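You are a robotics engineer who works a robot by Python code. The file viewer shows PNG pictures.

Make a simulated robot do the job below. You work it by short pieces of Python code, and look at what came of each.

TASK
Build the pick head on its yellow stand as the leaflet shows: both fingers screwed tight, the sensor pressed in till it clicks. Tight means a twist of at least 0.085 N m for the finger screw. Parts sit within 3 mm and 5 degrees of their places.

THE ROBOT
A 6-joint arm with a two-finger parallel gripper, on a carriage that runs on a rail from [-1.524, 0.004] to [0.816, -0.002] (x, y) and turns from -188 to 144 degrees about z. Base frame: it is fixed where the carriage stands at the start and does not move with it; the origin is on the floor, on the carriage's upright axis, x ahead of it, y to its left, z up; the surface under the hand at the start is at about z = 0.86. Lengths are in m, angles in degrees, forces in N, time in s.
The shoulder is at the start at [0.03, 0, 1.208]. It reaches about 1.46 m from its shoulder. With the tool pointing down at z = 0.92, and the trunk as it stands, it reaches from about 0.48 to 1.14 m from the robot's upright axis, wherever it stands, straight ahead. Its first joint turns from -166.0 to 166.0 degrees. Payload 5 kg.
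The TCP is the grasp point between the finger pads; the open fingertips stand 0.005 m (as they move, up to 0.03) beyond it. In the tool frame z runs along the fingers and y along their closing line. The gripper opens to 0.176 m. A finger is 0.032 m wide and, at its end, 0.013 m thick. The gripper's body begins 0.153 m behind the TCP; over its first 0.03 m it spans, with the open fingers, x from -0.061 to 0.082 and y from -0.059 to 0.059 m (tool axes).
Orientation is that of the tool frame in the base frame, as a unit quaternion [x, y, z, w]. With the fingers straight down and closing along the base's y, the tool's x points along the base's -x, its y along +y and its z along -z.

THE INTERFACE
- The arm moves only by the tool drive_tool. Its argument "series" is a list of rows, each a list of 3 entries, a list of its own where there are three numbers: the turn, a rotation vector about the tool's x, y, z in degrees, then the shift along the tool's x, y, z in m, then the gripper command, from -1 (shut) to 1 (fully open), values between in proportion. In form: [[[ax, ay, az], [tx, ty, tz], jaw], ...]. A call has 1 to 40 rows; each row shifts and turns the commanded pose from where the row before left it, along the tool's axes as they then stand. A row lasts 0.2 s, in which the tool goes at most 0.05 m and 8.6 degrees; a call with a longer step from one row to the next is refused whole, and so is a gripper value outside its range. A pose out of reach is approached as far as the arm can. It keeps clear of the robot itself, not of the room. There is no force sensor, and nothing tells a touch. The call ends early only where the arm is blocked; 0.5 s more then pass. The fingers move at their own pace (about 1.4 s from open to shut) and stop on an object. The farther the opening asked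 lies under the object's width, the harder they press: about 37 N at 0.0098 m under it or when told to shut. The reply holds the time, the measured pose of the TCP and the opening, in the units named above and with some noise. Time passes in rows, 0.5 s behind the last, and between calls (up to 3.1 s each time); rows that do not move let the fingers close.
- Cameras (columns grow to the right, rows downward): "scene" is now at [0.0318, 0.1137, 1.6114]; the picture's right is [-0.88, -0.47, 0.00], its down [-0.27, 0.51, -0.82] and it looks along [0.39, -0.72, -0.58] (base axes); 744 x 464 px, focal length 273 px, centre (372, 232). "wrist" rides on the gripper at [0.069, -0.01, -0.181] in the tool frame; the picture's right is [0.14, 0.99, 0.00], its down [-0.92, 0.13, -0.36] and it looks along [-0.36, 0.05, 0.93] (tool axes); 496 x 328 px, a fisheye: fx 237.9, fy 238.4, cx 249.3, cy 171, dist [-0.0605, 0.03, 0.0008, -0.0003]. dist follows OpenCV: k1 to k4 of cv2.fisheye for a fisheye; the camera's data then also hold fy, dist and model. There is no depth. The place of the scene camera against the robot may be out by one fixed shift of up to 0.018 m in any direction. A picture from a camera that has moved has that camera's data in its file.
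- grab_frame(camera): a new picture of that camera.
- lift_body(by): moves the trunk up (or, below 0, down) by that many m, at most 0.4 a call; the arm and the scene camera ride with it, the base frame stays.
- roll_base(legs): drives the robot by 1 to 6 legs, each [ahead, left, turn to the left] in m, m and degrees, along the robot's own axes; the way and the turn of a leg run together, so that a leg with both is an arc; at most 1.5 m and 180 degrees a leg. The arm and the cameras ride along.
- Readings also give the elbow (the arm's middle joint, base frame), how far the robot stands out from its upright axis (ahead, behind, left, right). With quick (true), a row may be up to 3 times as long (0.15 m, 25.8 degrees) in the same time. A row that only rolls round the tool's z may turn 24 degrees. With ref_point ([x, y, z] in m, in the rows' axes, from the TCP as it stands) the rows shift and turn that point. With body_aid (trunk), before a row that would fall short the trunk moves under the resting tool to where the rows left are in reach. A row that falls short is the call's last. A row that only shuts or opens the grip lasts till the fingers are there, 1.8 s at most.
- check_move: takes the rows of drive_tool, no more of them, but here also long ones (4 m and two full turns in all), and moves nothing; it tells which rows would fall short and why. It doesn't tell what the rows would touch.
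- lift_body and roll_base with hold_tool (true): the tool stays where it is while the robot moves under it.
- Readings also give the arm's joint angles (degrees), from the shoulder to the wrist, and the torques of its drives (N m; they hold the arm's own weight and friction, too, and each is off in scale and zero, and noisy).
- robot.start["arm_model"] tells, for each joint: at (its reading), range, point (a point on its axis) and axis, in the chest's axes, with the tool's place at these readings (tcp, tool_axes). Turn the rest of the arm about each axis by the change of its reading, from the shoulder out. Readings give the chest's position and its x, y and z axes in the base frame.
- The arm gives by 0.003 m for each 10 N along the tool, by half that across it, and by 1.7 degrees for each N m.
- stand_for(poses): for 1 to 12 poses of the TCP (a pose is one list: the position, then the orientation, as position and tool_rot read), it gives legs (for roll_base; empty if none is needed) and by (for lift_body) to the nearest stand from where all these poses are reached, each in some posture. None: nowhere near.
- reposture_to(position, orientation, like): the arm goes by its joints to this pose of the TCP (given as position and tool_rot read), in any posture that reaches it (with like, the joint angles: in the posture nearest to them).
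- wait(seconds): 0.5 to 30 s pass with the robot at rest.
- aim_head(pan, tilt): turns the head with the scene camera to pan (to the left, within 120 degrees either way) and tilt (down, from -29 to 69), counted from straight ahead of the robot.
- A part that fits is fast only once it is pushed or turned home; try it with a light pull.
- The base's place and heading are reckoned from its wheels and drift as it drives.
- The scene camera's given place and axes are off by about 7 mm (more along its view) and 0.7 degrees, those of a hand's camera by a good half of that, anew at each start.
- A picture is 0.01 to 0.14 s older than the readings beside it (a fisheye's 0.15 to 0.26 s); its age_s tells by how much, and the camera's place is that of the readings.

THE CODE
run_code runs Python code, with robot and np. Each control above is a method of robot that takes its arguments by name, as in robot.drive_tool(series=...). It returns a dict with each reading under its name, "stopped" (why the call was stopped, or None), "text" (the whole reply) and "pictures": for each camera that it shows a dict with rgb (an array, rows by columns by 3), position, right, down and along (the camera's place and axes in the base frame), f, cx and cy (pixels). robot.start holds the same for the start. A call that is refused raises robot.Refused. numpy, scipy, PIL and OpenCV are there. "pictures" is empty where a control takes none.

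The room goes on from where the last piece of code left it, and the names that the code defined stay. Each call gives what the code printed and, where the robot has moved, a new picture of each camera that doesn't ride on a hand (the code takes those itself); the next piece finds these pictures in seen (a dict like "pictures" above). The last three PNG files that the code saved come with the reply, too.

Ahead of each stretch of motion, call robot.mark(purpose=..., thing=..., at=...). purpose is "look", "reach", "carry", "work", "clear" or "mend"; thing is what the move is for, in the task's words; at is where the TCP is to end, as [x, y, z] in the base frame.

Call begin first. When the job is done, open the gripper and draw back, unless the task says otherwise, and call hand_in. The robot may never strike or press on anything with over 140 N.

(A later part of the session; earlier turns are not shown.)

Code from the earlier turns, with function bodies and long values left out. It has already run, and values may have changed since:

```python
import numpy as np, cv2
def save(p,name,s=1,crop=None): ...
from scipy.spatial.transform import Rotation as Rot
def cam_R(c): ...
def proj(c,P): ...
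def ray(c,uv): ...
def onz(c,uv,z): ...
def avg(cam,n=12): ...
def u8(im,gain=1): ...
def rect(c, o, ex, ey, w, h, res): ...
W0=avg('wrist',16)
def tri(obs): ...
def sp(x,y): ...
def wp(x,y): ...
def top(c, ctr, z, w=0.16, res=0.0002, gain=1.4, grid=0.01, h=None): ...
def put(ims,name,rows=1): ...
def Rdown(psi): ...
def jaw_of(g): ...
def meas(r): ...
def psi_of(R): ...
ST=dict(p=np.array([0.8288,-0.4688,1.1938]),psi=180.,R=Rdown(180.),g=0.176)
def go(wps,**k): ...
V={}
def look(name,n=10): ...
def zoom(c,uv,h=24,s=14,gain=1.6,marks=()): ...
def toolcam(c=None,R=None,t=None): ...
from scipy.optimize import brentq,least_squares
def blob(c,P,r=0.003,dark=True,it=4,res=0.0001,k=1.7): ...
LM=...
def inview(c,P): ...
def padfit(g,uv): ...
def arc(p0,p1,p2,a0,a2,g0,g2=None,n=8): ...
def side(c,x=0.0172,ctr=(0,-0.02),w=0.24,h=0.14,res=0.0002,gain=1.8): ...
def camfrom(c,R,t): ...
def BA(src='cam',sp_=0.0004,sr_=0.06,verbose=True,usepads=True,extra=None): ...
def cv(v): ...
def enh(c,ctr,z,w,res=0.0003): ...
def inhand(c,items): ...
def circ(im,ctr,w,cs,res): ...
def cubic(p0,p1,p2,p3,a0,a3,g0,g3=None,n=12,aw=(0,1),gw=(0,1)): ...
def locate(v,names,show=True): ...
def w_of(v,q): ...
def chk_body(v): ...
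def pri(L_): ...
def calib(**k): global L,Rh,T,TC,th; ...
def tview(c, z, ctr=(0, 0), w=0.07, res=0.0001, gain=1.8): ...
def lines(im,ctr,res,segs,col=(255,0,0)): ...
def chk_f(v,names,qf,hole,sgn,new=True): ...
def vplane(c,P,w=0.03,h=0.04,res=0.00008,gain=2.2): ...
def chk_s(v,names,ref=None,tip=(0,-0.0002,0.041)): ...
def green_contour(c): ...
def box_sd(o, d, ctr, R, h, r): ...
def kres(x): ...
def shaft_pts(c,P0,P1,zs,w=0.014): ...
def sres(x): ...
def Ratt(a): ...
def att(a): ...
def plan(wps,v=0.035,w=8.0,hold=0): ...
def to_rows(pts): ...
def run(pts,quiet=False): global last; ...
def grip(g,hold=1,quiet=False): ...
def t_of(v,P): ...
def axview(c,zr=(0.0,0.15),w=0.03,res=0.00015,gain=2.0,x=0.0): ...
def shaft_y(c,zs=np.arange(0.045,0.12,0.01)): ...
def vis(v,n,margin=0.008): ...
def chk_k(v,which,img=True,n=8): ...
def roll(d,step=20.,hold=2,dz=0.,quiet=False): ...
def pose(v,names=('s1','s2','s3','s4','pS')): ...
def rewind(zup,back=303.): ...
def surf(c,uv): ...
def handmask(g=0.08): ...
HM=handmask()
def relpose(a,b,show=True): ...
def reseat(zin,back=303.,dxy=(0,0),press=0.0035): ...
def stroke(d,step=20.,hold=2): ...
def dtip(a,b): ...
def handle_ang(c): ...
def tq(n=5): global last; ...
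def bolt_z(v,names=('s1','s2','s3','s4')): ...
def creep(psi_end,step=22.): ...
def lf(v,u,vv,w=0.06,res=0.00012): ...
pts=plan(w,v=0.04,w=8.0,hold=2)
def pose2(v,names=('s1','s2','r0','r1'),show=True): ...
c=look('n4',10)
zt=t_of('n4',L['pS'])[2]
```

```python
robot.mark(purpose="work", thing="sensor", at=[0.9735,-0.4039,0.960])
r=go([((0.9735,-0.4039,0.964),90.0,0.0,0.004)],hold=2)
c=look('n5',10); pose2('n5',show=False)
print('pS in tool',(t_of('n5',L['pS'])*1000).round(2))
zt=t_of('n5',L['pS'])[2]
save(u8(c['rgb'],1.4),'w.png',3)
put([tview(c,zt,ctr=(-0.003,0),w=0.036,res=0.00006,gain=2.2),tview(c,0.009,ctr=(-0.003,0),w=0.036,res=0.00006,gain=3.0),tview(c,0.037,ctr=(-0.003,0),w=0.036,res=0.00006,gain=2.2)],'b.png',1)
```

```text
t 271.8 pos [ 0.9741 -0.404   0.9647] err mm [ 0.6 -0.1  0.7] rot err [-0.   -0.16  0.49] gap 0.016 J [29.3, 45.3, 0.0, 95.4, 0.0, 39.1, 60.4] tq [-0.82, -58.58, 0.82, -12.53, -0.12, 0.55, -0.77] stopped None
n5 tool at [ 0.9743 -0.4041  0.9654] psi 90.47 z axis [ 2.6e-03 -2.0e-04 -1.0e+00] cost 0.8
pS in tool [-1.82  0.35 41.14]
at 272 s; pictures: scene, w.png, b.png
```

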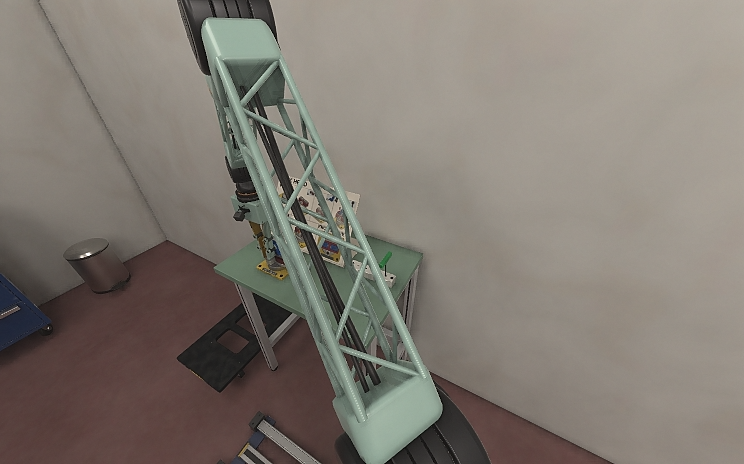

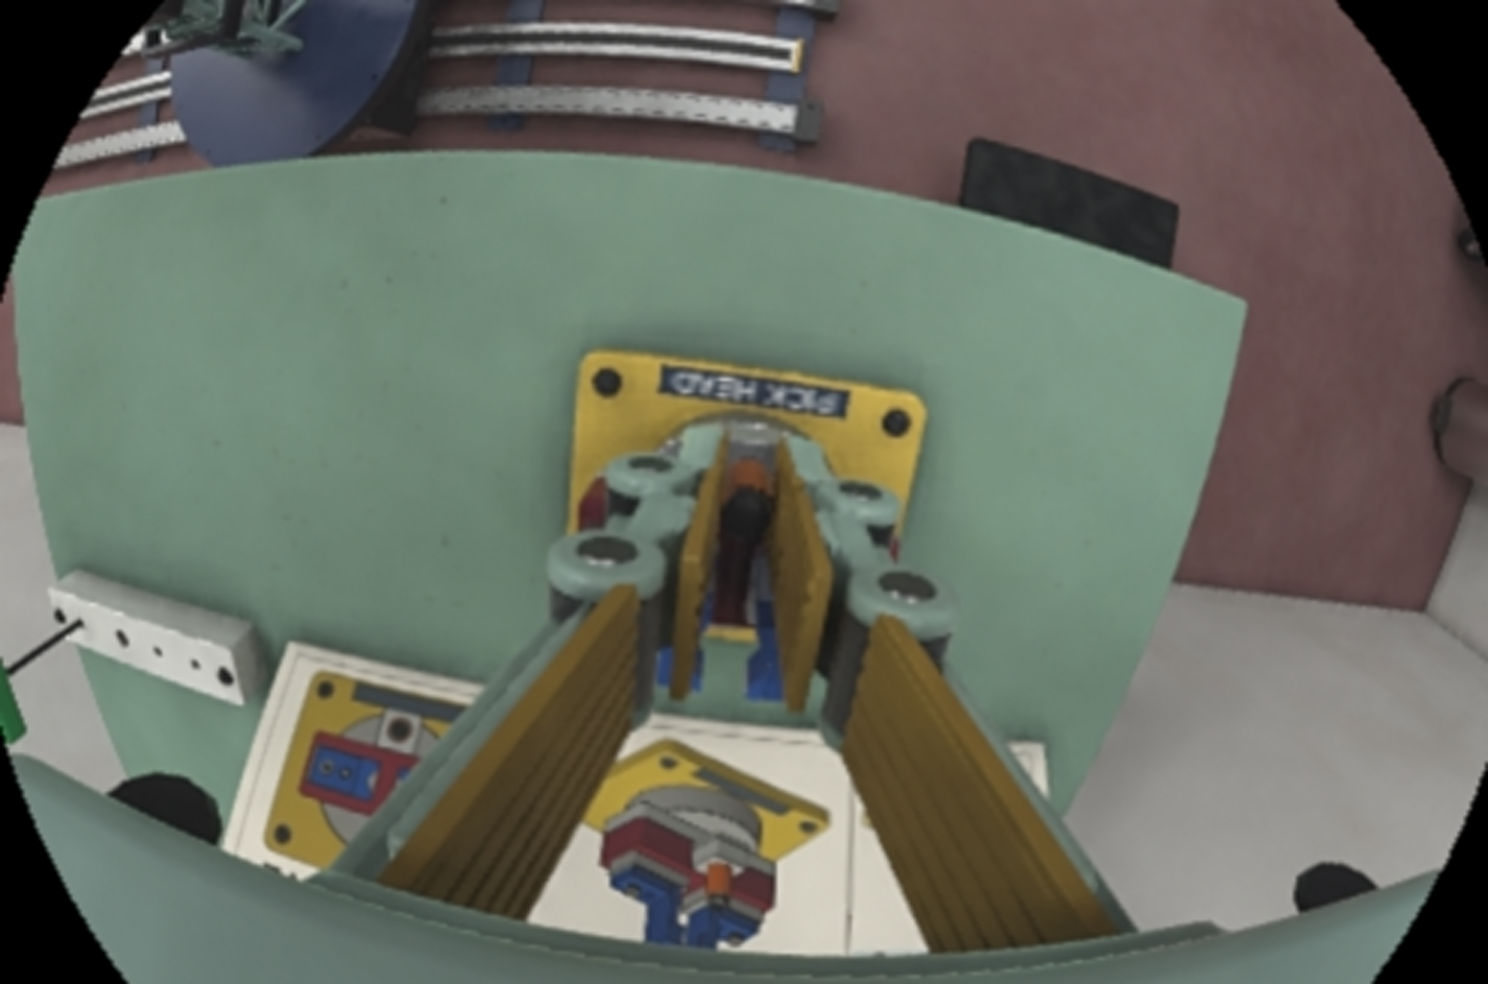

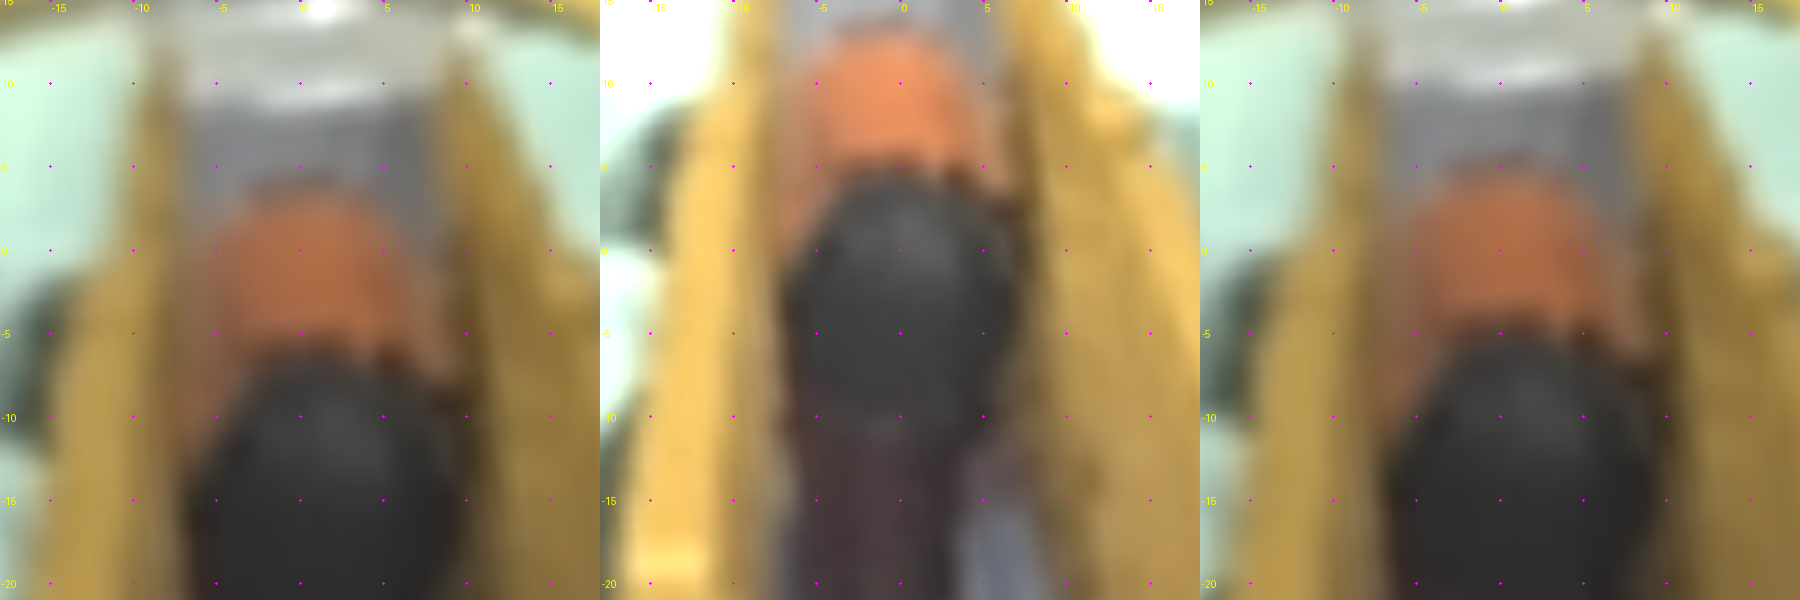

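```python
def snap(name,prev):
    c=look(name,8); T[name]=(T[prev][0],T[prev][1]+(c['tp']-V[prev]['tp']),np.zeros(6))
    R,t=relpose(prev,name,show=False); T[name]=(R,t,np.zeros(6))
    print('   ',name,'cmd z',round(ST['p'][2],4),'real',t.round(4),'give mm',round((t[2]-ST['p'][2])*1000,1),'z axis',R[:,2].round(4))
    return c
prev='n5'
for i,z in enumerate((0.961,0.958,0.955)):
    r=run([(np.array([0.9735,-0.4039,z+0.0015]),att(90.0),0.0),(np.array([0.9735,-0.4039,z]),att(90.0),0.0),(np.array([0.9735,-0.4039,z]),att(90.0),0.0)])
    n='n%d'%(6+i); c=snap(n,prev); prev=n
    if r['stopped']: break
save(u8(c['rgb'],1.4),'w.png',3)
put([tview(V[v],0.037,ctr=(-0.003,0),w=0.036,res=0.00008,gain=2.4) for v in ('n5','n6','n7','n8') if v in V],'b.png',1)
```

```text
t 272.4 pos [ 0.9734 -0.4038  0.9628] err mm [-0.1  0.1  1.8] rot err [ 0.08 -0.24  0.49] gap 0.016 J [29.3, 45.4, 0.0, 95.4, 0.2, 39.0, 60.2] tq [0.67, -57.87, 2.53, -13.8, -0.43, 0.03, -0.37] stopped None
    n6 cmd z 0.961 real [ 0.9743 -0.4044  0.9652] give mm 4.2 z axis [ 6.0e-04  5.9e-03 -1.0e+00]
t 273.1 pos [ 0.9726 -0.4036  0.9604] err mm [-0.9  0.3  2.4] rot err [0.   0.   0.49] gap 0.016 J [29.2, 45.7, 0.0, 95.3, 0.0, 39.0, 60.4] tq [-1.36, -59.48, 2.61, -13.05, -0.21, -0.5, -0.49] stopped None
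    n7 cmd z 0.958 real [ 0.9742 -0.4053  0.9641] give mm 6.1 z axis [ 0.0014  0.0198 -0.9998]
t 273.8 pos [ 0.9735 -0.4028  0.9594] err mm [0.  1.1 4.4] rot err [-0.08 -0.08  0.49] gap 0.016 J [29.2, 45.8, 0.0, 95.2, -0.1, 39.0, 60.5] tq [-0.16, -55.33, 2.42, -11.36, 0.16, -0.55, -0.63] stopped None
    n8 cmd z 0.955 real [ 0.9743 -0.4057  0.9637] give mm 8.7 z axis [-4.000e-04  2.810e-02 -9.996e-01]
at 274 s; pictures: scene, w.png, b.png
```

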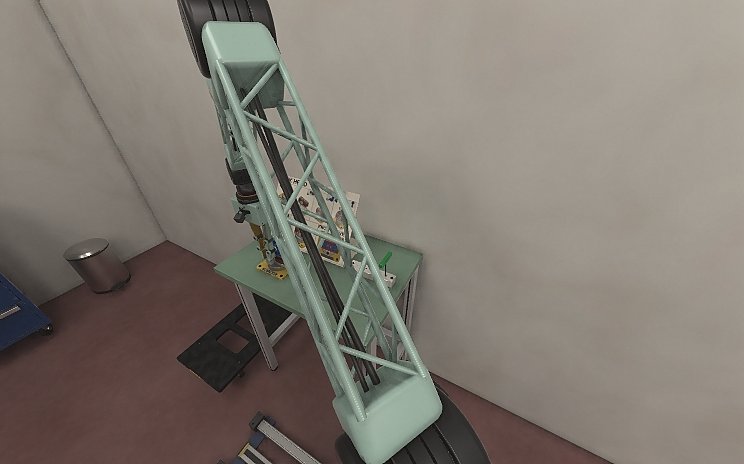

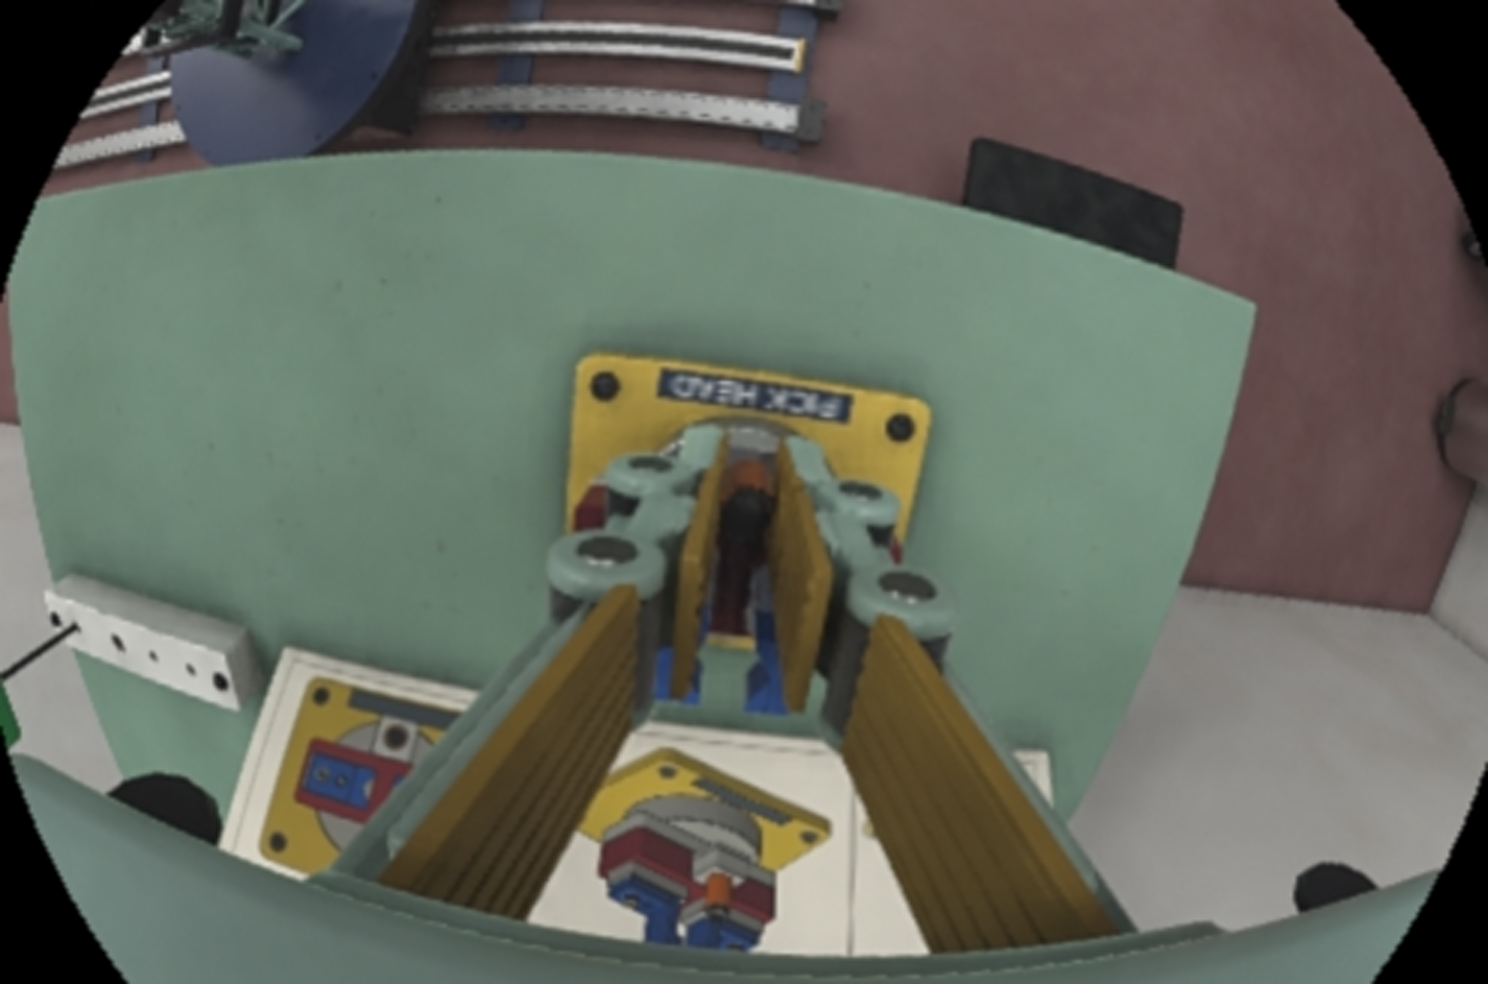

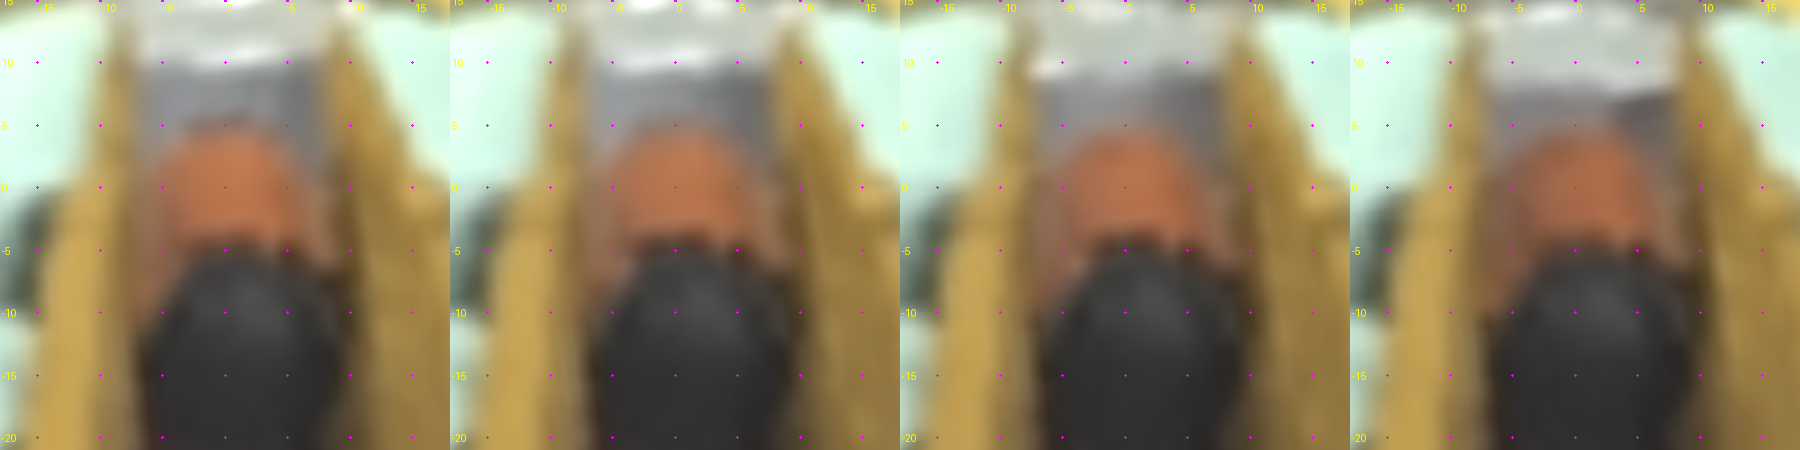

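```python
HM_old=HM.copy()
m=np.full(HM.shape,255,np.uint8)
poly=np.array([(560,470),(600,420),(690,400),(810,400),(920,470),(990,600),(1180,930),(1488,760),(1488,984),(0,984),(0,700),(240,760),(300,850),(520,600)])/3
cv2.fillPoly(m,[poly.astype(np.int32)],0)
yy,xx=np.mgrid[:328,:496]; m[np.hypot(xx-249,yy-171)>240]=0
HM=cv2.erode(m,np.ones((11,11),np.uint8))
for v in ('n4','n5','n6','n7','n8'): pose2(v,show=False)
for a,b in (('n4','n5'),('n5','n6'),('n6','n7'),('n7','n8')):
    R,t=relpose(a,b,show=False); T[b]=(R,t,np.zeros(6)); print(b,V[b]['cmd']['p'][2],t.round(4),R[:,2].round(4),'pS in tool',(t_of(b,L['pS'])*1000).round(2))
im=u8(V['n8']['rgb'],1.4).copy(); im[HM==0]//=3; save(im,'a.png',2)
put([zoom(V[v],(249,185),h=56,s=7,gain=2.2) for v in ('n5','n8')],'b.png',1)
```

```text
n4 tool at [ 0.9749 -0.4033  0.9768] psi 90.46 z axis [-0.0013 -0.0012 -1.    ] cost 1.83
n5 tool at [ 0.9743 -0.4041  0.9654] psi 90.47 z axis [ 2.6e-03 -2.0e-04 -1.0e+00] cost 0.8
n6 tool at [ 0.9737 -0.404   0.9644] psi 90.47 z axis [ 0.0041  0.0012 -1.    ] cost 2.9
n7 tool at [ 0.9741 -0.4039  0.9607] psi 90.46 z axis [ 8.e-04  1.e-04 -1.e+00] cost 2.67
n8 tool at [ 0.974  -0.4035  0.9593] psi 90.5 z axis [ 0.0011 -0.0018 -1.    ] cost 1.49
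n5 0.964 [ 0.9744 -0.4043  0.9653] [ 7.0e-04  1.2e-03 -1.0e+00] pS in tool [-1.66  0.31 41.05]
n6 0.961 [ 0.9741 -0.4044  0.964 ] [ 7.0e-04  2.9e-03 -1.0e+00] pS in tool [-1.65  0.62 39.74]
n7 0.958 [ 0.9742 -0.4044  0.9602] [-1.0e-04  1.9e-03 -1.0e+00] pS in tool [-1.61  0.5  35.95]
n8 0.955 [ 0.9745 -0.4039  0.9581] [-0.0033 -0.003  -1.    ] pS in tool [-1.94  0.36 33.84]
at 274 s; pictures: a.png, b.png
```

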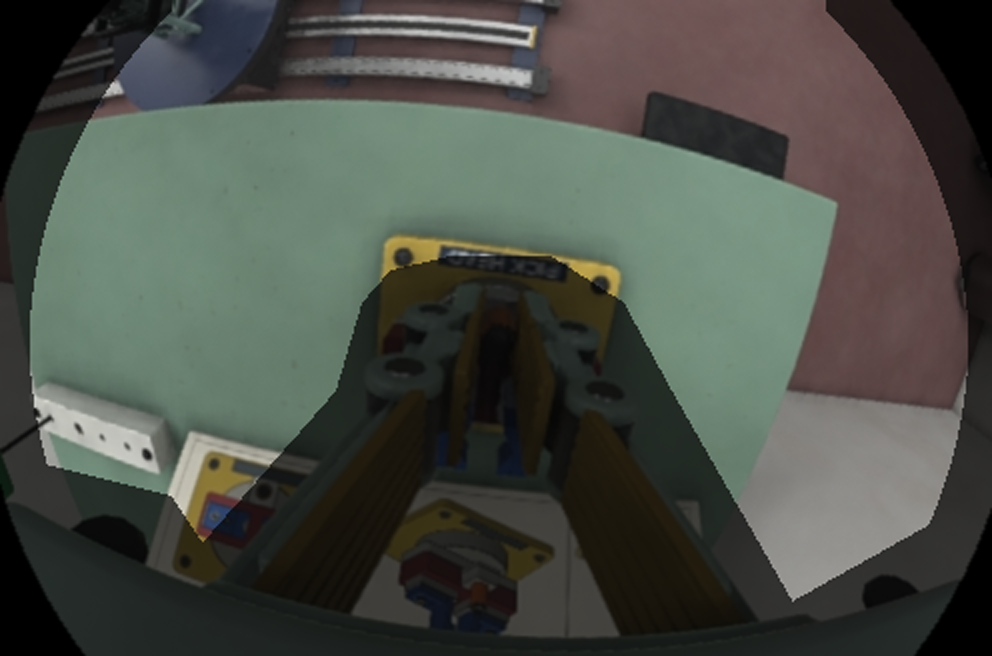

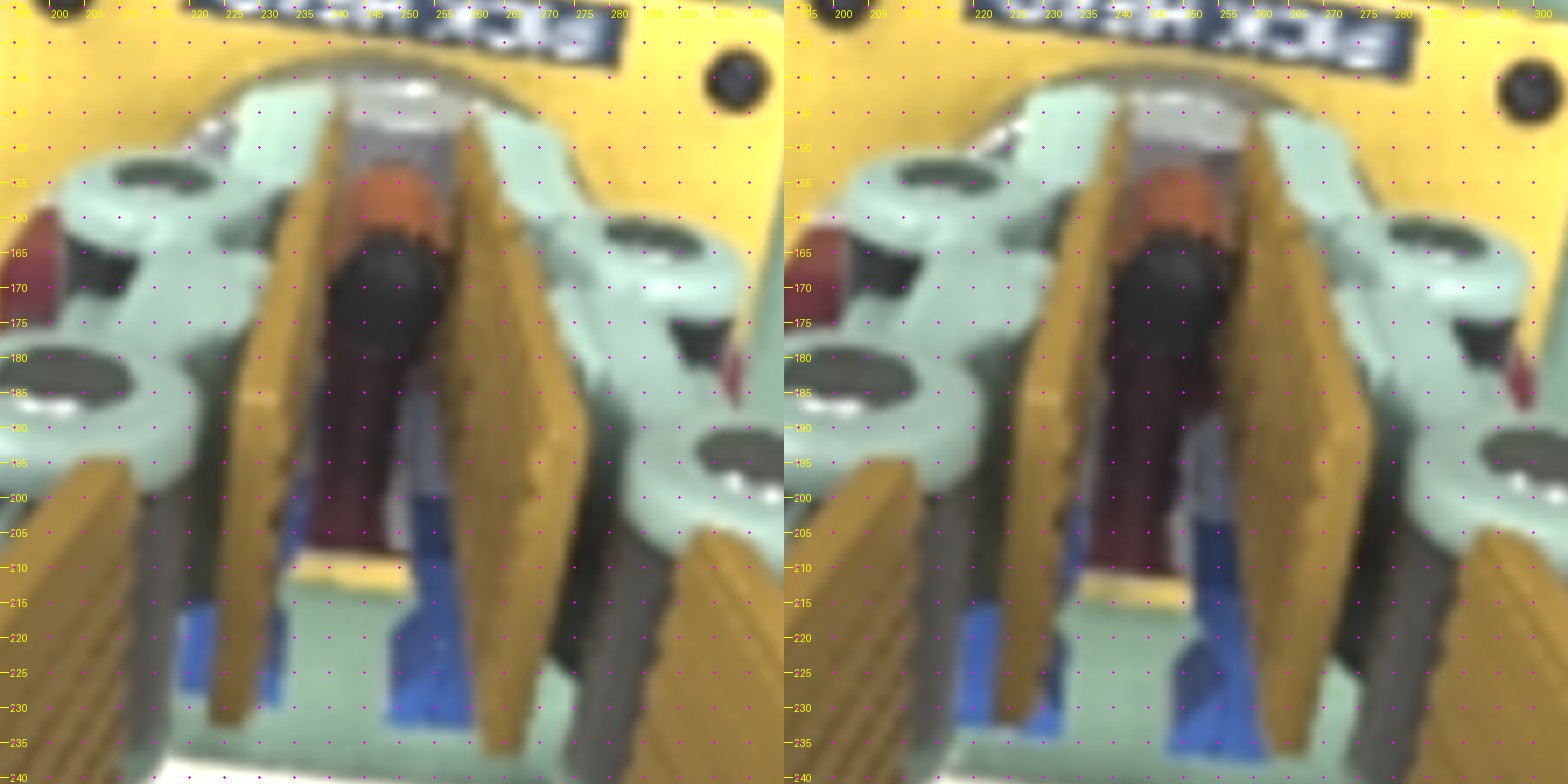

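```python
m=np.full(HM.shape,255,np.uint8)
poly=np.array([(560,470),(620,420),(690,400),(810,400),(870,450),(920,470),(990,600),(1180,930),(1488,760),(1488,984),(0,984),(0,700),(240,760),(300,850),(520,600)])/3
cv2.fillPoly(m,[poly.astype(np.int32)],0); m[np.hypot(xx-249,yy-171)>245]=0
m2=np.zeros_like(m); cv2.fillPoly(m2,[(np.array([(680,700),(810,730),(900,930),(560,920)])/3).astype(np.int32)],255)
HM=cv2.erode(np.maximum(m,m2),np.ones((5,5),np.uint8))
prev='n8'
for i,z in enumerate((0.952,0.949)):
    r=run([(np.array([0.9735,-0.4039,z+0.0015]),att(90.0),0.0),(np.array([0.9735,-0.4039,z]),att(90.0),0.0),(np.array([0.9735,-0.4039,z]),att(90.0),0.0)])
    n='n%d'%(9+i); c=look(n,8); pose2(n,show=False); prev=n
    if r['stopped']: break
pose2('n4',show=False)
seq=[v for v in ('n4','n5','n6','n7','n8','n9','n10') if v in V]
for a,b in zip(seq,seq[1:]):
    R,t=relpose(a,b,show=False); T[b]=(R,t,np.zeros(6)); print(b,V[b]['cmd']['p'][2],t.round(4),R[:,2].round(4),'pS in tool',(t_of(b,L['pS'])*1000).round(2))
put([zoom(V[v],(249,185),h=56,s=7,gain=2.2) for v in ('n8',seq[-1])],'a.png',1)
put([tview(V[v],0.035,ctr=(-0.003,0),w=0.036,res=0.00008,gain=2.4) for v in ('n7','n8','n9','n10') if v in V],'b.png',1)
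```

```text
t 274.5 pos [ 0.9735 -0.4026  0.9593] err mm [0.  1.3 7.3] rot err [-0.41 -0.08  0.65] gap 0.016 J [29.1, 45.7, 0.0, 95.4, -0.3, 38.7, 60.7] tq [-3.18, -51.46, 1.86, -8.71, 0.65, -0.08, -0.26] stopped None
n9 tool at [ 0.9742 -0.4032  0.9591] psi 90.53 z axis [ 0.0024 -0.0071 -1.    ] cost 3.39
t 275.2 pos [ 0.9734 -0.4025  0.9593] err mm [-0.1  1.4 10.3] rot err [-0.32 -0.16  0.65] gap 0.016 J [29.2, 45.7, 0.0, 95.5, -0.3, 38.5, 60.6] tq [0.41, -46.39, 2.26, -6.05, 0.27, 0.12, -0.41] stopped None
n10 tool at [ 0.9742 -0.4033  0.9591] psi 90.54 z axis [ 0.0034 -0.0058 -1.    ] cost 3.36
n4 tool at [ 0.9749 -0.4033  0.9768] psi 90.46 z axis [-0.0013 -0.0012 -1.    ] cost 1.83
n5 0.964 [ 0.9743 -0.4043  0.9654] [ 0.0012  0.0016 -1.    ] pS in tool [-1.64  0.35 41.16]
n6 0.961 [ 0.974  -0.4043  0.9642] [ 0.0023  0.0023 -1.    ] pS in tool [-1.74  0.66 39.98]
n7 0.958 [ 0.974  -0.4042  0.9604] [ 2.1e-03  6.0e-04 -1.0e+00] pS in tool [-1.73  0.62 36.13]
n8 0.955 [ 0.9745 -0.4039  0.9584] [-0.0026 -0.0015 -1.    ] pS in tool [-1.91  0.36 34.16]
n9 0.952 [ 0.9744 -0.4039  0.9585] [ 8.0e-04 -2.9e-03 -1.0e+00] pS in tool [-1.9   0.34 34.2 ]
n10 0.949 [ 0.9744 -0.4037  0.9583] [ 0.0018 -0.0053 -1.    ] pS in tool [-2.01  0.28 34.09]
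at 275 s; pictures: scene, a.png, b.png
```

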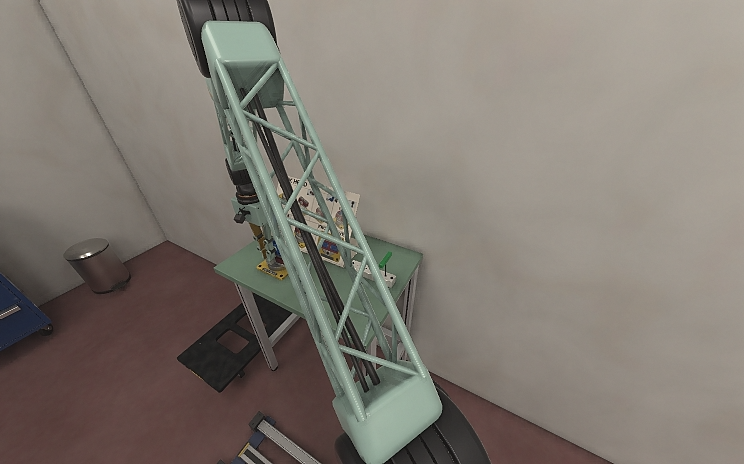

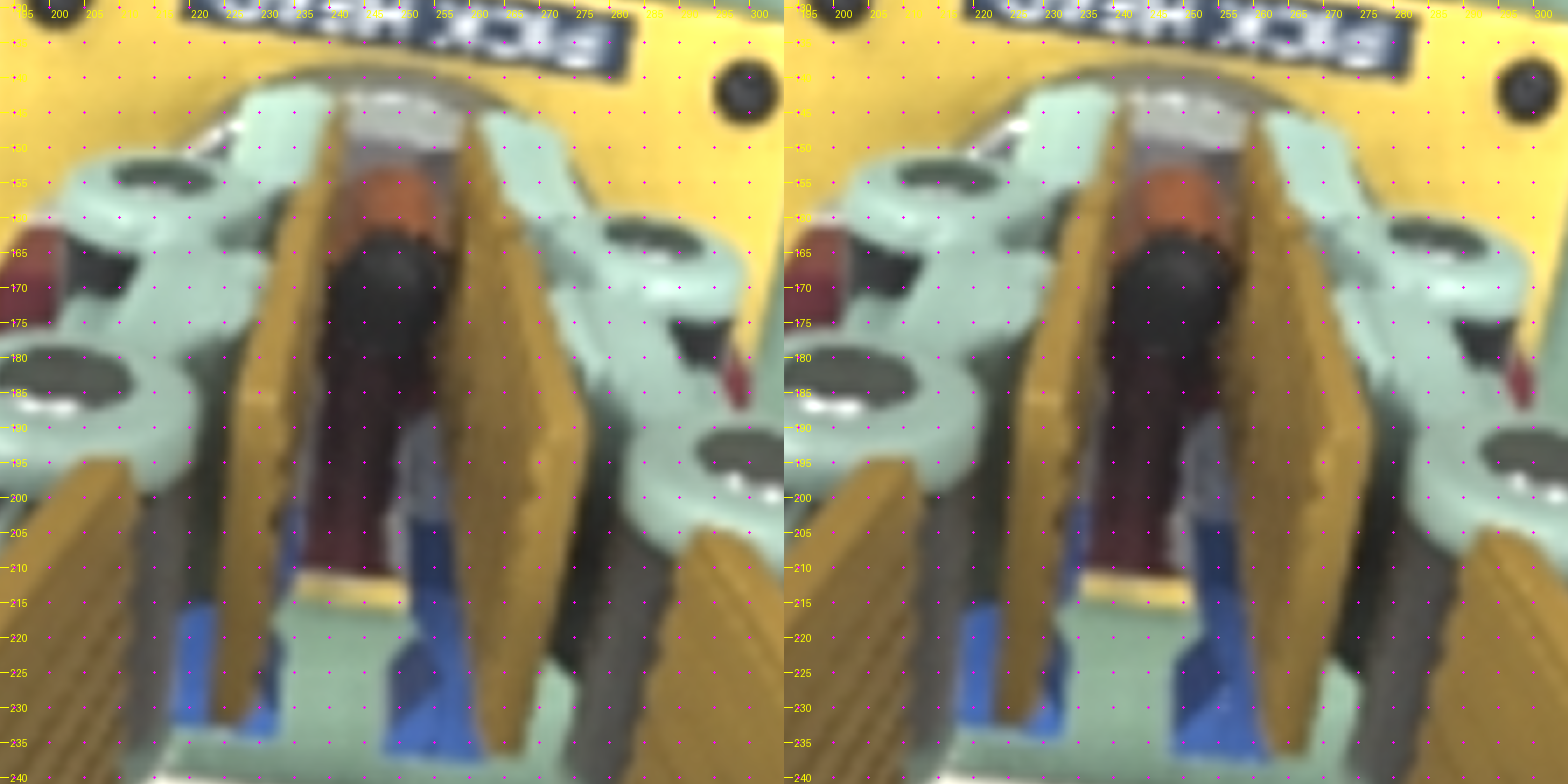

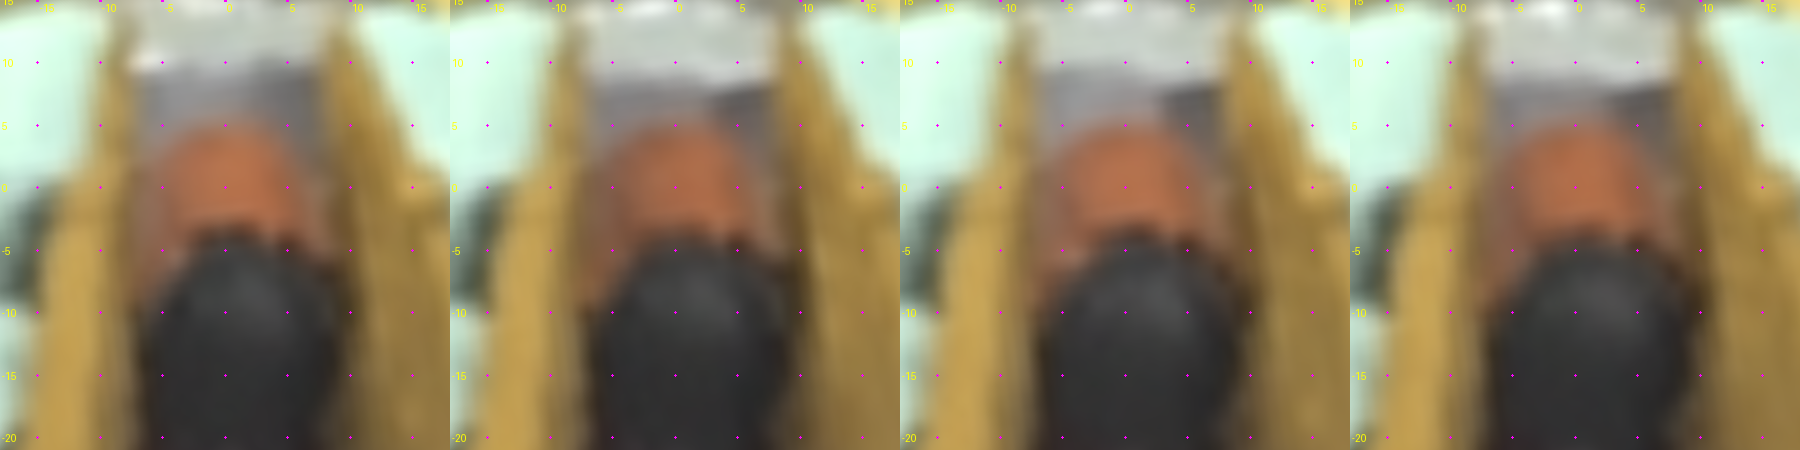

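```python
r=go([((0.9735,-0.4039,0.9565),90.0,0.0,0.004),((0.9735,-0.4039,0.9605),90.0,0.0,0.002)],hold=2)
c=look('n11',10); pose2('n11',show=False)
R,t=relpose('n10','n11',show=False); T['n11']=(R,t,np.zeros(6)); print(t.round(4),R[:,2].round(4))
put([zoom(V[v],(249,185),h=56,s=7,gain=2.2) for v in ('n10','n11')],'a.png',1)
put([top(cv(v),(0.9745,-0.441),0.980,w=0.05,res=0.00013,grid=0.005,gain=2.2) for v in ('n3','n4','n5','n7','n8','n9','n10','n11')],'b.png',2)
```

```text
t 276.9 pos [ 0.9734 -0.403   0.9598] err mm [-0.1  0.9 -0.7] rot err [-0.24 -0.24  0.49] gap 0.016 J [29.2, 45.6, 0.0, 95.5, 0.0, 38.7, 60.4] tq [-4.69, -63.08, 1.35, -13.11, 0.65, 1.02, -0.58] stopped None
n11 tool at [ 0.974  -0.4036  0.9597] psi 90.48 z axis [ 0.0045 -0.0044 -1.    ] cost 0.86
[ 0.9743 -0.4042  0.959 ] [ 1.9e-03 -4.0e-04 -1.0e+00]
at 277 s; pictures: scene, a.png, b.png
```

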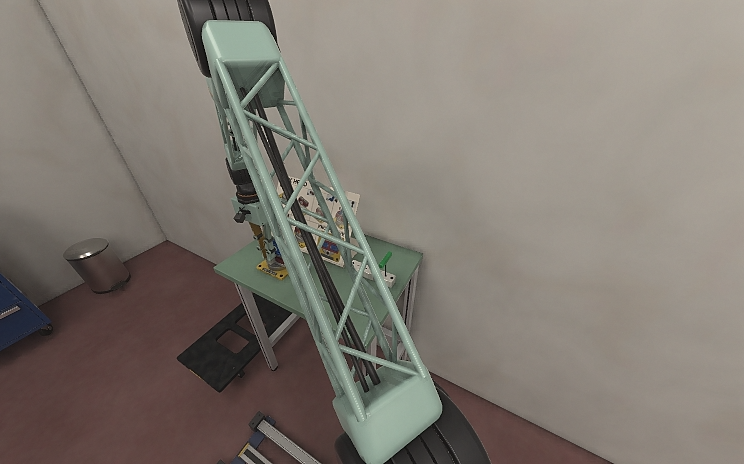

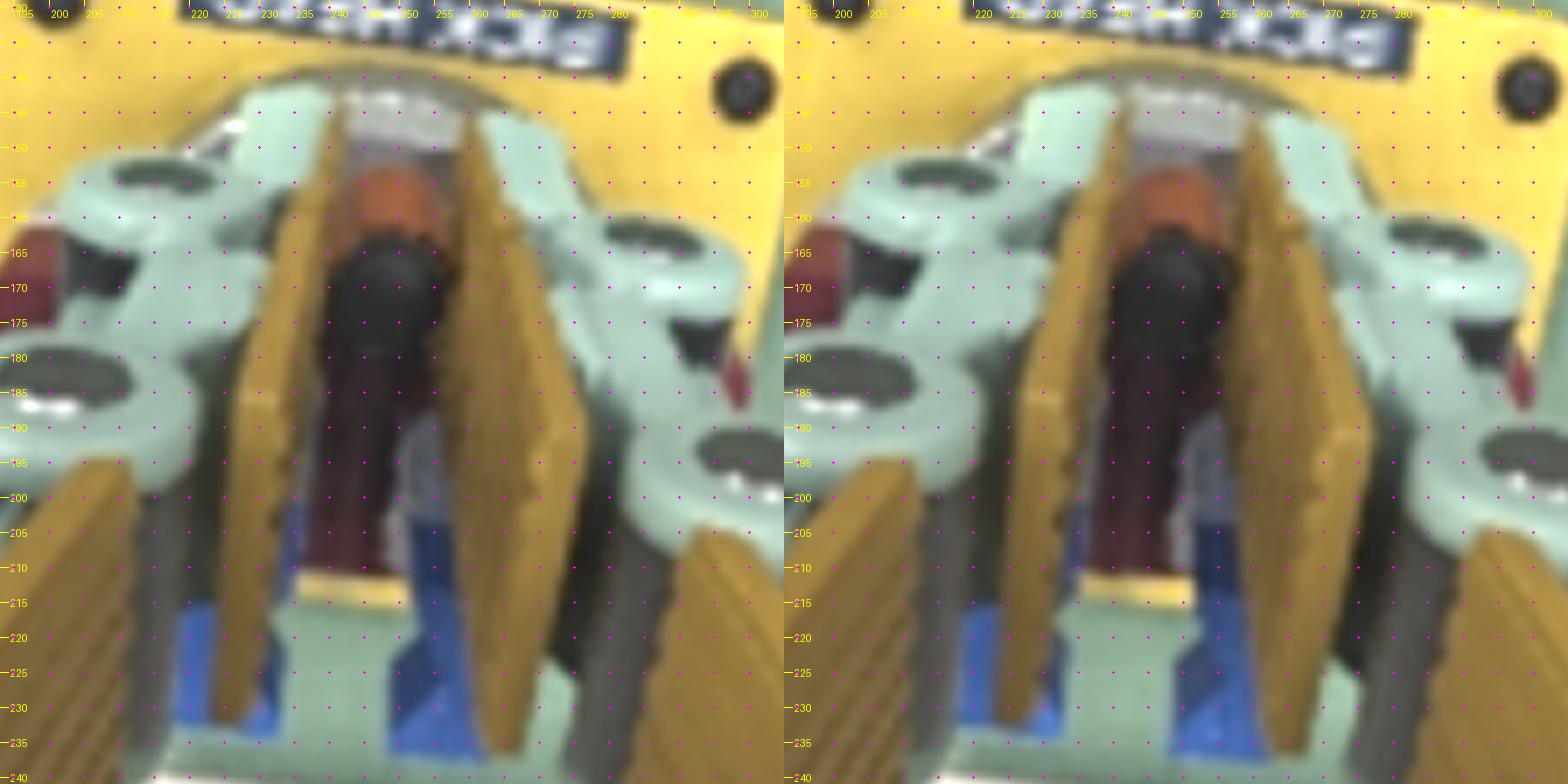

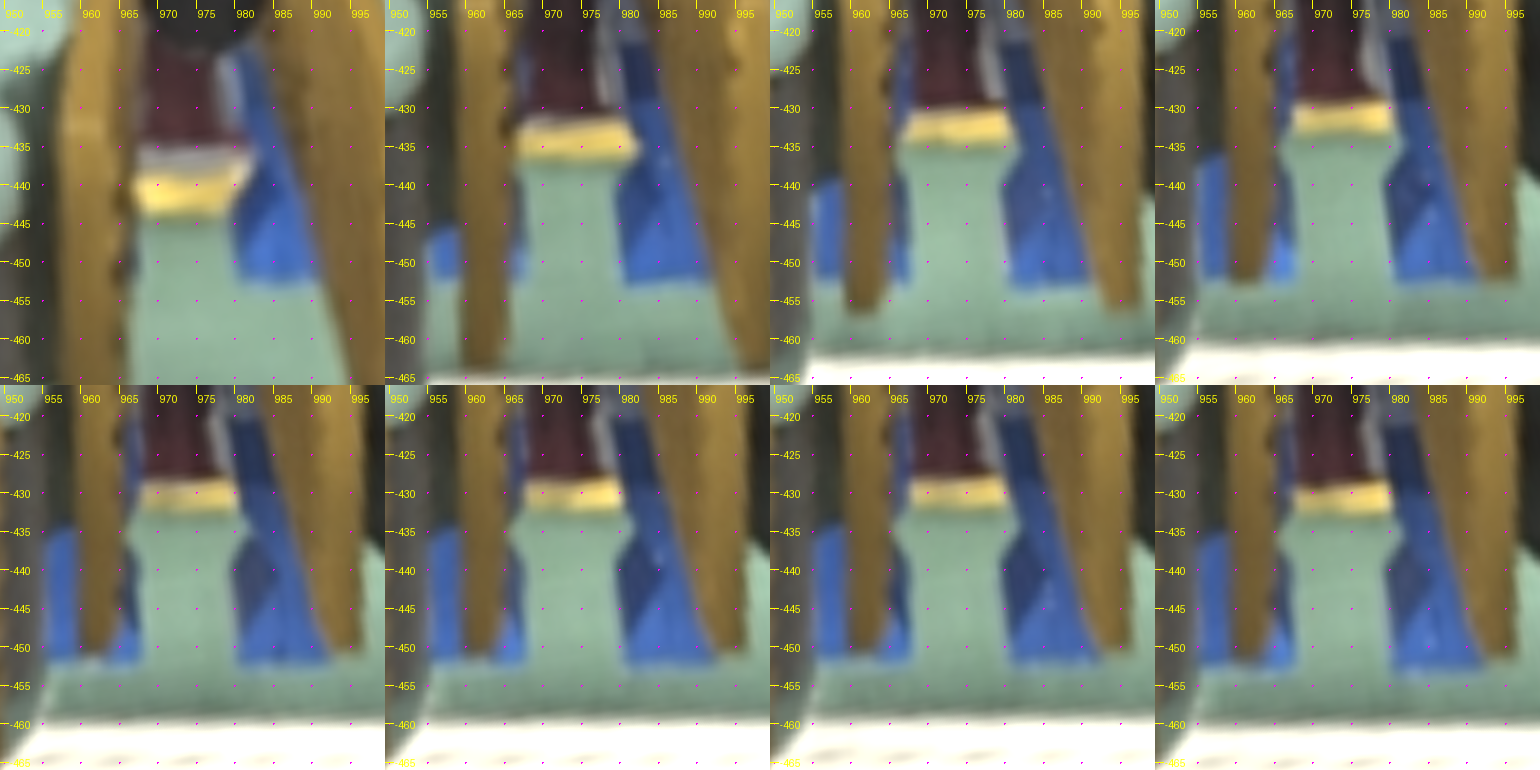

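```python
def shift(a,b,box):
    u0,v0,u1,v1=box; s=6
    A,B=[cv2.resize(V[k]['rgb'].astype(np.float32),None,fx=s,fy=s,interpolation=cv2.INTER_CUBIC) for k in (a,b)]
    B=B*A.mean()/B.mean()
    t=A[v0*s:v1*s,u0*s:u1*s]; m=3*s
    res=cv2.matchTemplate(B[v0*s-m:v1*s+m,u0*s-m:u1*s+m],t,cv2.TM_SQDIFF)
    j,i=np.unravel_index(res.argmin(),res.shape)
    def par(a,b,c): return 0.5*(a-c)/(a-2*b+c)
    if 0<i<res.shape[1]-1 and 0<j<res.shape[0]-1:
        return np.round([(i-m+par(*res[j,i-1:i+2]))/s,(j-m+par(*res[j-1:j+2,i]))/s],2)
    return np.array([np.nan,np.nan])
boxes={'upright corner':(244,228,256,241),'upright notch':(244,212,254,226),'jaw/finger':(247,186,255,207),'dome':(239,160,256,178),'barrel':(243,151,255,160),'s1':(194,121,209,136),'s2':(292,135,307,150),'label':(222,122,282,138)}
for a,b in (('n5','n6'),('n6','n7'),('n7','n8'),('n8','n9'),('n9','n10'),('n10','n11')):
    print(a,b,{k:shift(a,b,bx).tolist() for k,bx in boxes.items()})
# predicted image shift of a fixed body for the n10->n11 hand motion
for P in ([0.981,-0.453,0.98],[0.984,-0.427,0.9356],L['s1'],L['s2']):
    print(P,(proj(cv('n11'),np.array(P))-proj(cv('n10'),np.array(P))).round(2),(proj(cv('n10'),np.array(P))-proj(cv('n8'),np.array(P))).round(2))
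```

```text
n5 n6 {'upright corner': [0.23, 0.59], 'upright notch': [0.4, 0.46], 'jaw/finger': [0.72, 0.01], 'dome': [-0.01, -0.2], 'barrel': [-0.19, 0.26], 's1': [0.18, 0.48], 's2': [0.39, 0.32], 'label': [0.14, 0.26]}
n6 n7 {'upright corner': [-0.04, 1.91], 'upright notch': [-0.13, 1.91], 'jaw/finger': [-0.44, 1.51], 'dome': [-0.02, 0.02], 'barrel': [0.22, 0.06], 's1': [-0.73, 0.5], 's2': [0.65, 0.8], 'label': [-0.06, 0.52]}
n7 n8 {'upright corner': [-0.46, 1.12], 'upright notch': [-0.66, 0.96], 'jaw/finger': [-0.31, 1.28], 'dome': [-0.06, -0.09], 'barrel': [0.08, -0.18], 's1': [-0.29, 0.31], 's2': [0.37, 0.56], 'label': [-0.04, 0.37]}
n8 n9 {'upright corner': [0.08, 0.05], 'upright notch': [0.19, -0.0], 'jaw/finger': [0.0, 0.01], 'dome': [0.01, 0.11], 'barrel': [-0.21, 0.57], 's1': [-0.2, 0.02], 's2': [-0.24, -0.26], 'label': [-0.12, -0.06]}
n9 n10 {'upright corner': [-0.01, 0.04], 'upright notch': [0.06, -0.06], 'jaw/finger': [0.0, -0.02], 'dome': [-0.05, 0.05], 'barrel': [-0.15, -0.2], 's1': [-0.14, -0.05], 's2': [-0.09, 0.01], 'label': [-0.07, 0.01]}
n10 n11 {'upright corner': [0.09, -0.19], 'upright notch': [-0.03, -0.15], 'jaw/finger': [0.03, 0.07], 'dome': [-0.02, -0.15], 'barrel': [0.26, 0.03], 's1': [0.23, -0.19], 's2': [0.0, -0.19], 'label': [0.13, -0.16]}
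[0.981, -0.453, 0.98] [ 0.25 -0.83] [0.17 0.21]
[0.984, -0.427, 0.9356] [ 0.18 -0.59] [-0.05  0.11]
[ 0.91678977 -0.39269302  0.87022645] [ 0.22 -0.16] [-0.33 -0.05]
[ 1.03277288 -0.39312708  0.87077926] [-0.01 -0.18] [-0.26 -0.17]
at 277 s; pictures: none, as the robot has not moved
```

```python
r=go([((0.9735,-0.4039,0.9455),90.0,0.0,0.004)],hold=2)
c=look('n12',10); pose2('n12',show=False)
R,t=relpose('n10','n12',show=False); T['n12']=(R,t,np.zeros(6)); print(t.round(4),R[:,2].round(4))
print({k:shift('n10','n12',bx).tolist() for k,bx in boxes.items()})
put([zoom(V[v],(249,185),h=56,s=7,gain=2.2) for v in ('n10','n12')],'a.png',1)
```

```text
t 278.6 pos [ 0.9731 -0.404   0.9556] err mm [-0.4 -0.1 10.1] rot err [-0.24 -0.24  0.49] gap 0.016 J [29.2, 45.9, 0.0, 95.4, -0.1, 38.5, 60.5] tq [0.88, -42.36, 1.53, -6.94, -0.47, -1.03, -0.49] stopped None
n12 tool at [ 0.9743 -0.4034  0.9566] psi 90.48 z axis [ 0.0045 -0.0041 -1.    ] cost 2.89
[ 0.9744 -0.4038  0.9568] [ 0.0034 -0.0014 -1.    ]
{'upright corner': [0.17, 1.1], 'upright notch': [0.27, 0.99], 'jaw/finger': [0.08, 0.4], 'dome': [0.03, 0.4], 'barrel': [-0.24, 0.21], 's1': [-0.42, 0.45], 's2': [0.14, 0.6], 'label': [-0.22, 0.4]}
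at 279 s; pictures: scene, a.png
```

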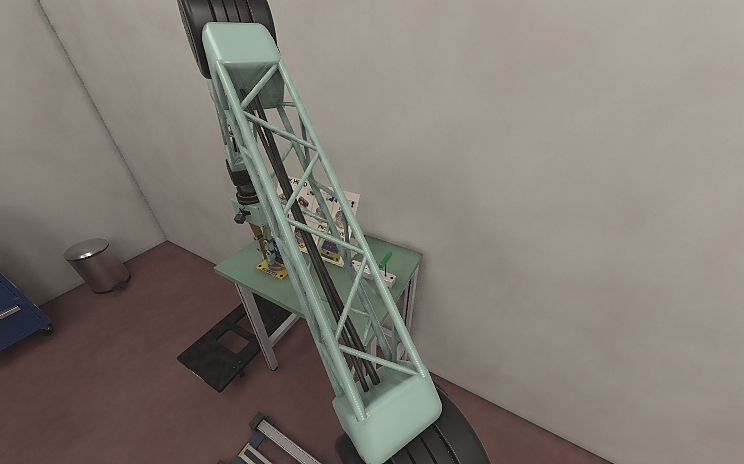

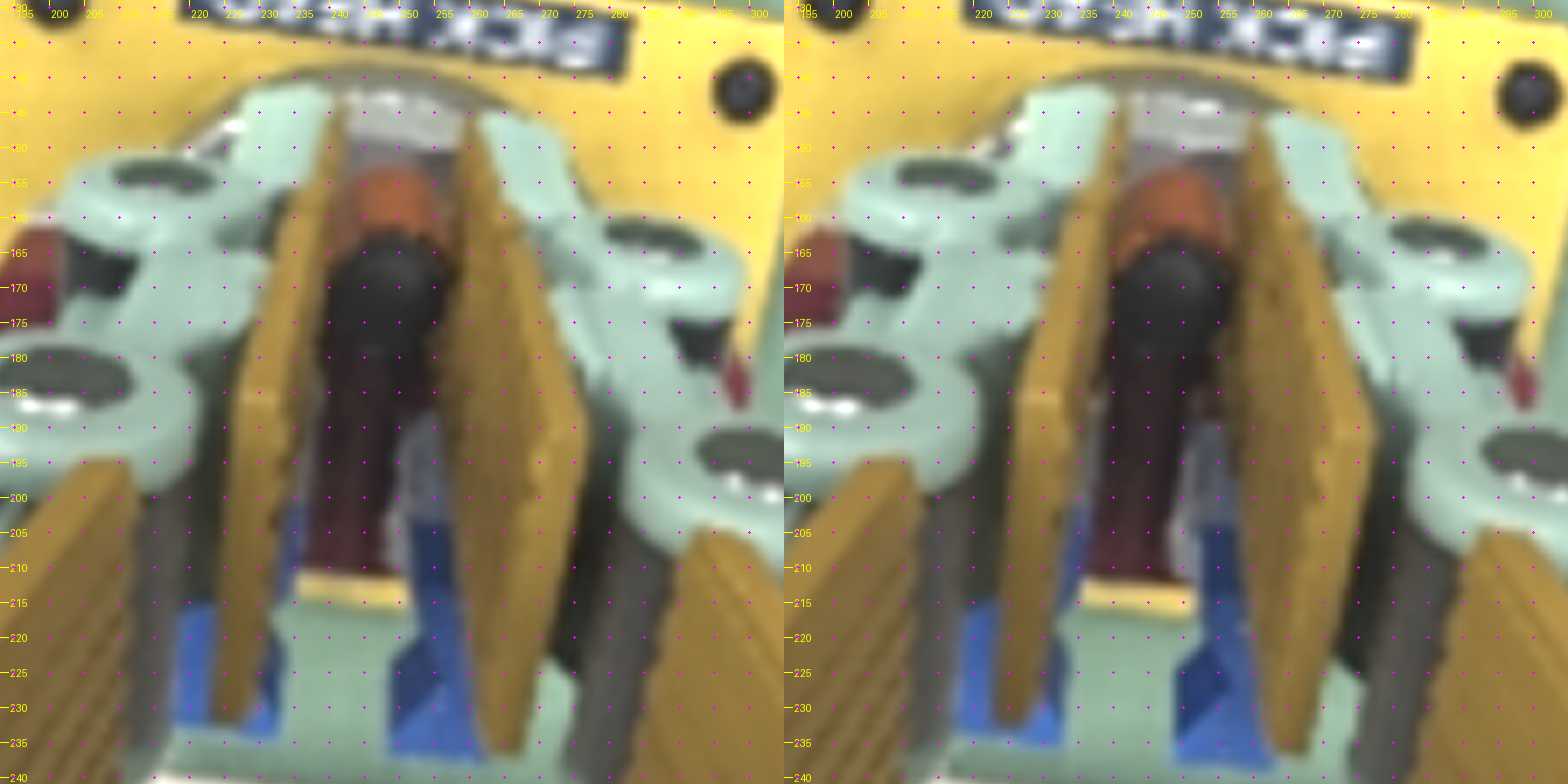

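```python
robot.mark(purpose="clear", thing="sensor", at=[0.9735,-0.4039,0.957])
r=run(plan([((0.9735,-0.4039,0.9555),90.0,0.0,0.005)],hold=0)+[(np.array([0.9735,-0.4039,0.9555]),att(90.0),0.045)]*2)
c=look('n13',12); pose2('n13',show=False)
save(u8(c['rgb'],1.4),'w.png',3)
zt=t_of('n13',L['pS'])[2]; print(t_of('n13',L['pS']))
put([tview(c,zt,ctr=(-0.003,0),w=0.05,res=0.00007,gain=2.0),tview(c,zt-0.024,ctr=(-0.003,0),w=0.05,res=0.00007,gain=2.4)],'b.png',1)
```

```text
t 280.3 pos [ 0.9744 -0.4055  0.9571] err mm [ 0.9 -1.6  1.6] rot err [-0.08 -0.24  0.49] gap 0.0456 J [29.4, 45.8, 0.0, 95.5, 0.2, 38.5, 60.1] tq [-1.96, -58.32, 2.41, -13.21, 0.38, -0.73, -0.47] stopped None
n13 tool at [ 0.9732 -0.4041  0.9573] psi 90.47 z axis [ 0.0042 -0.001  -1.    ] cost 3.41
[-0.00183294  0.0014349   0.03301298]
at 280 s; pictures: scene, w.png, b.png
```

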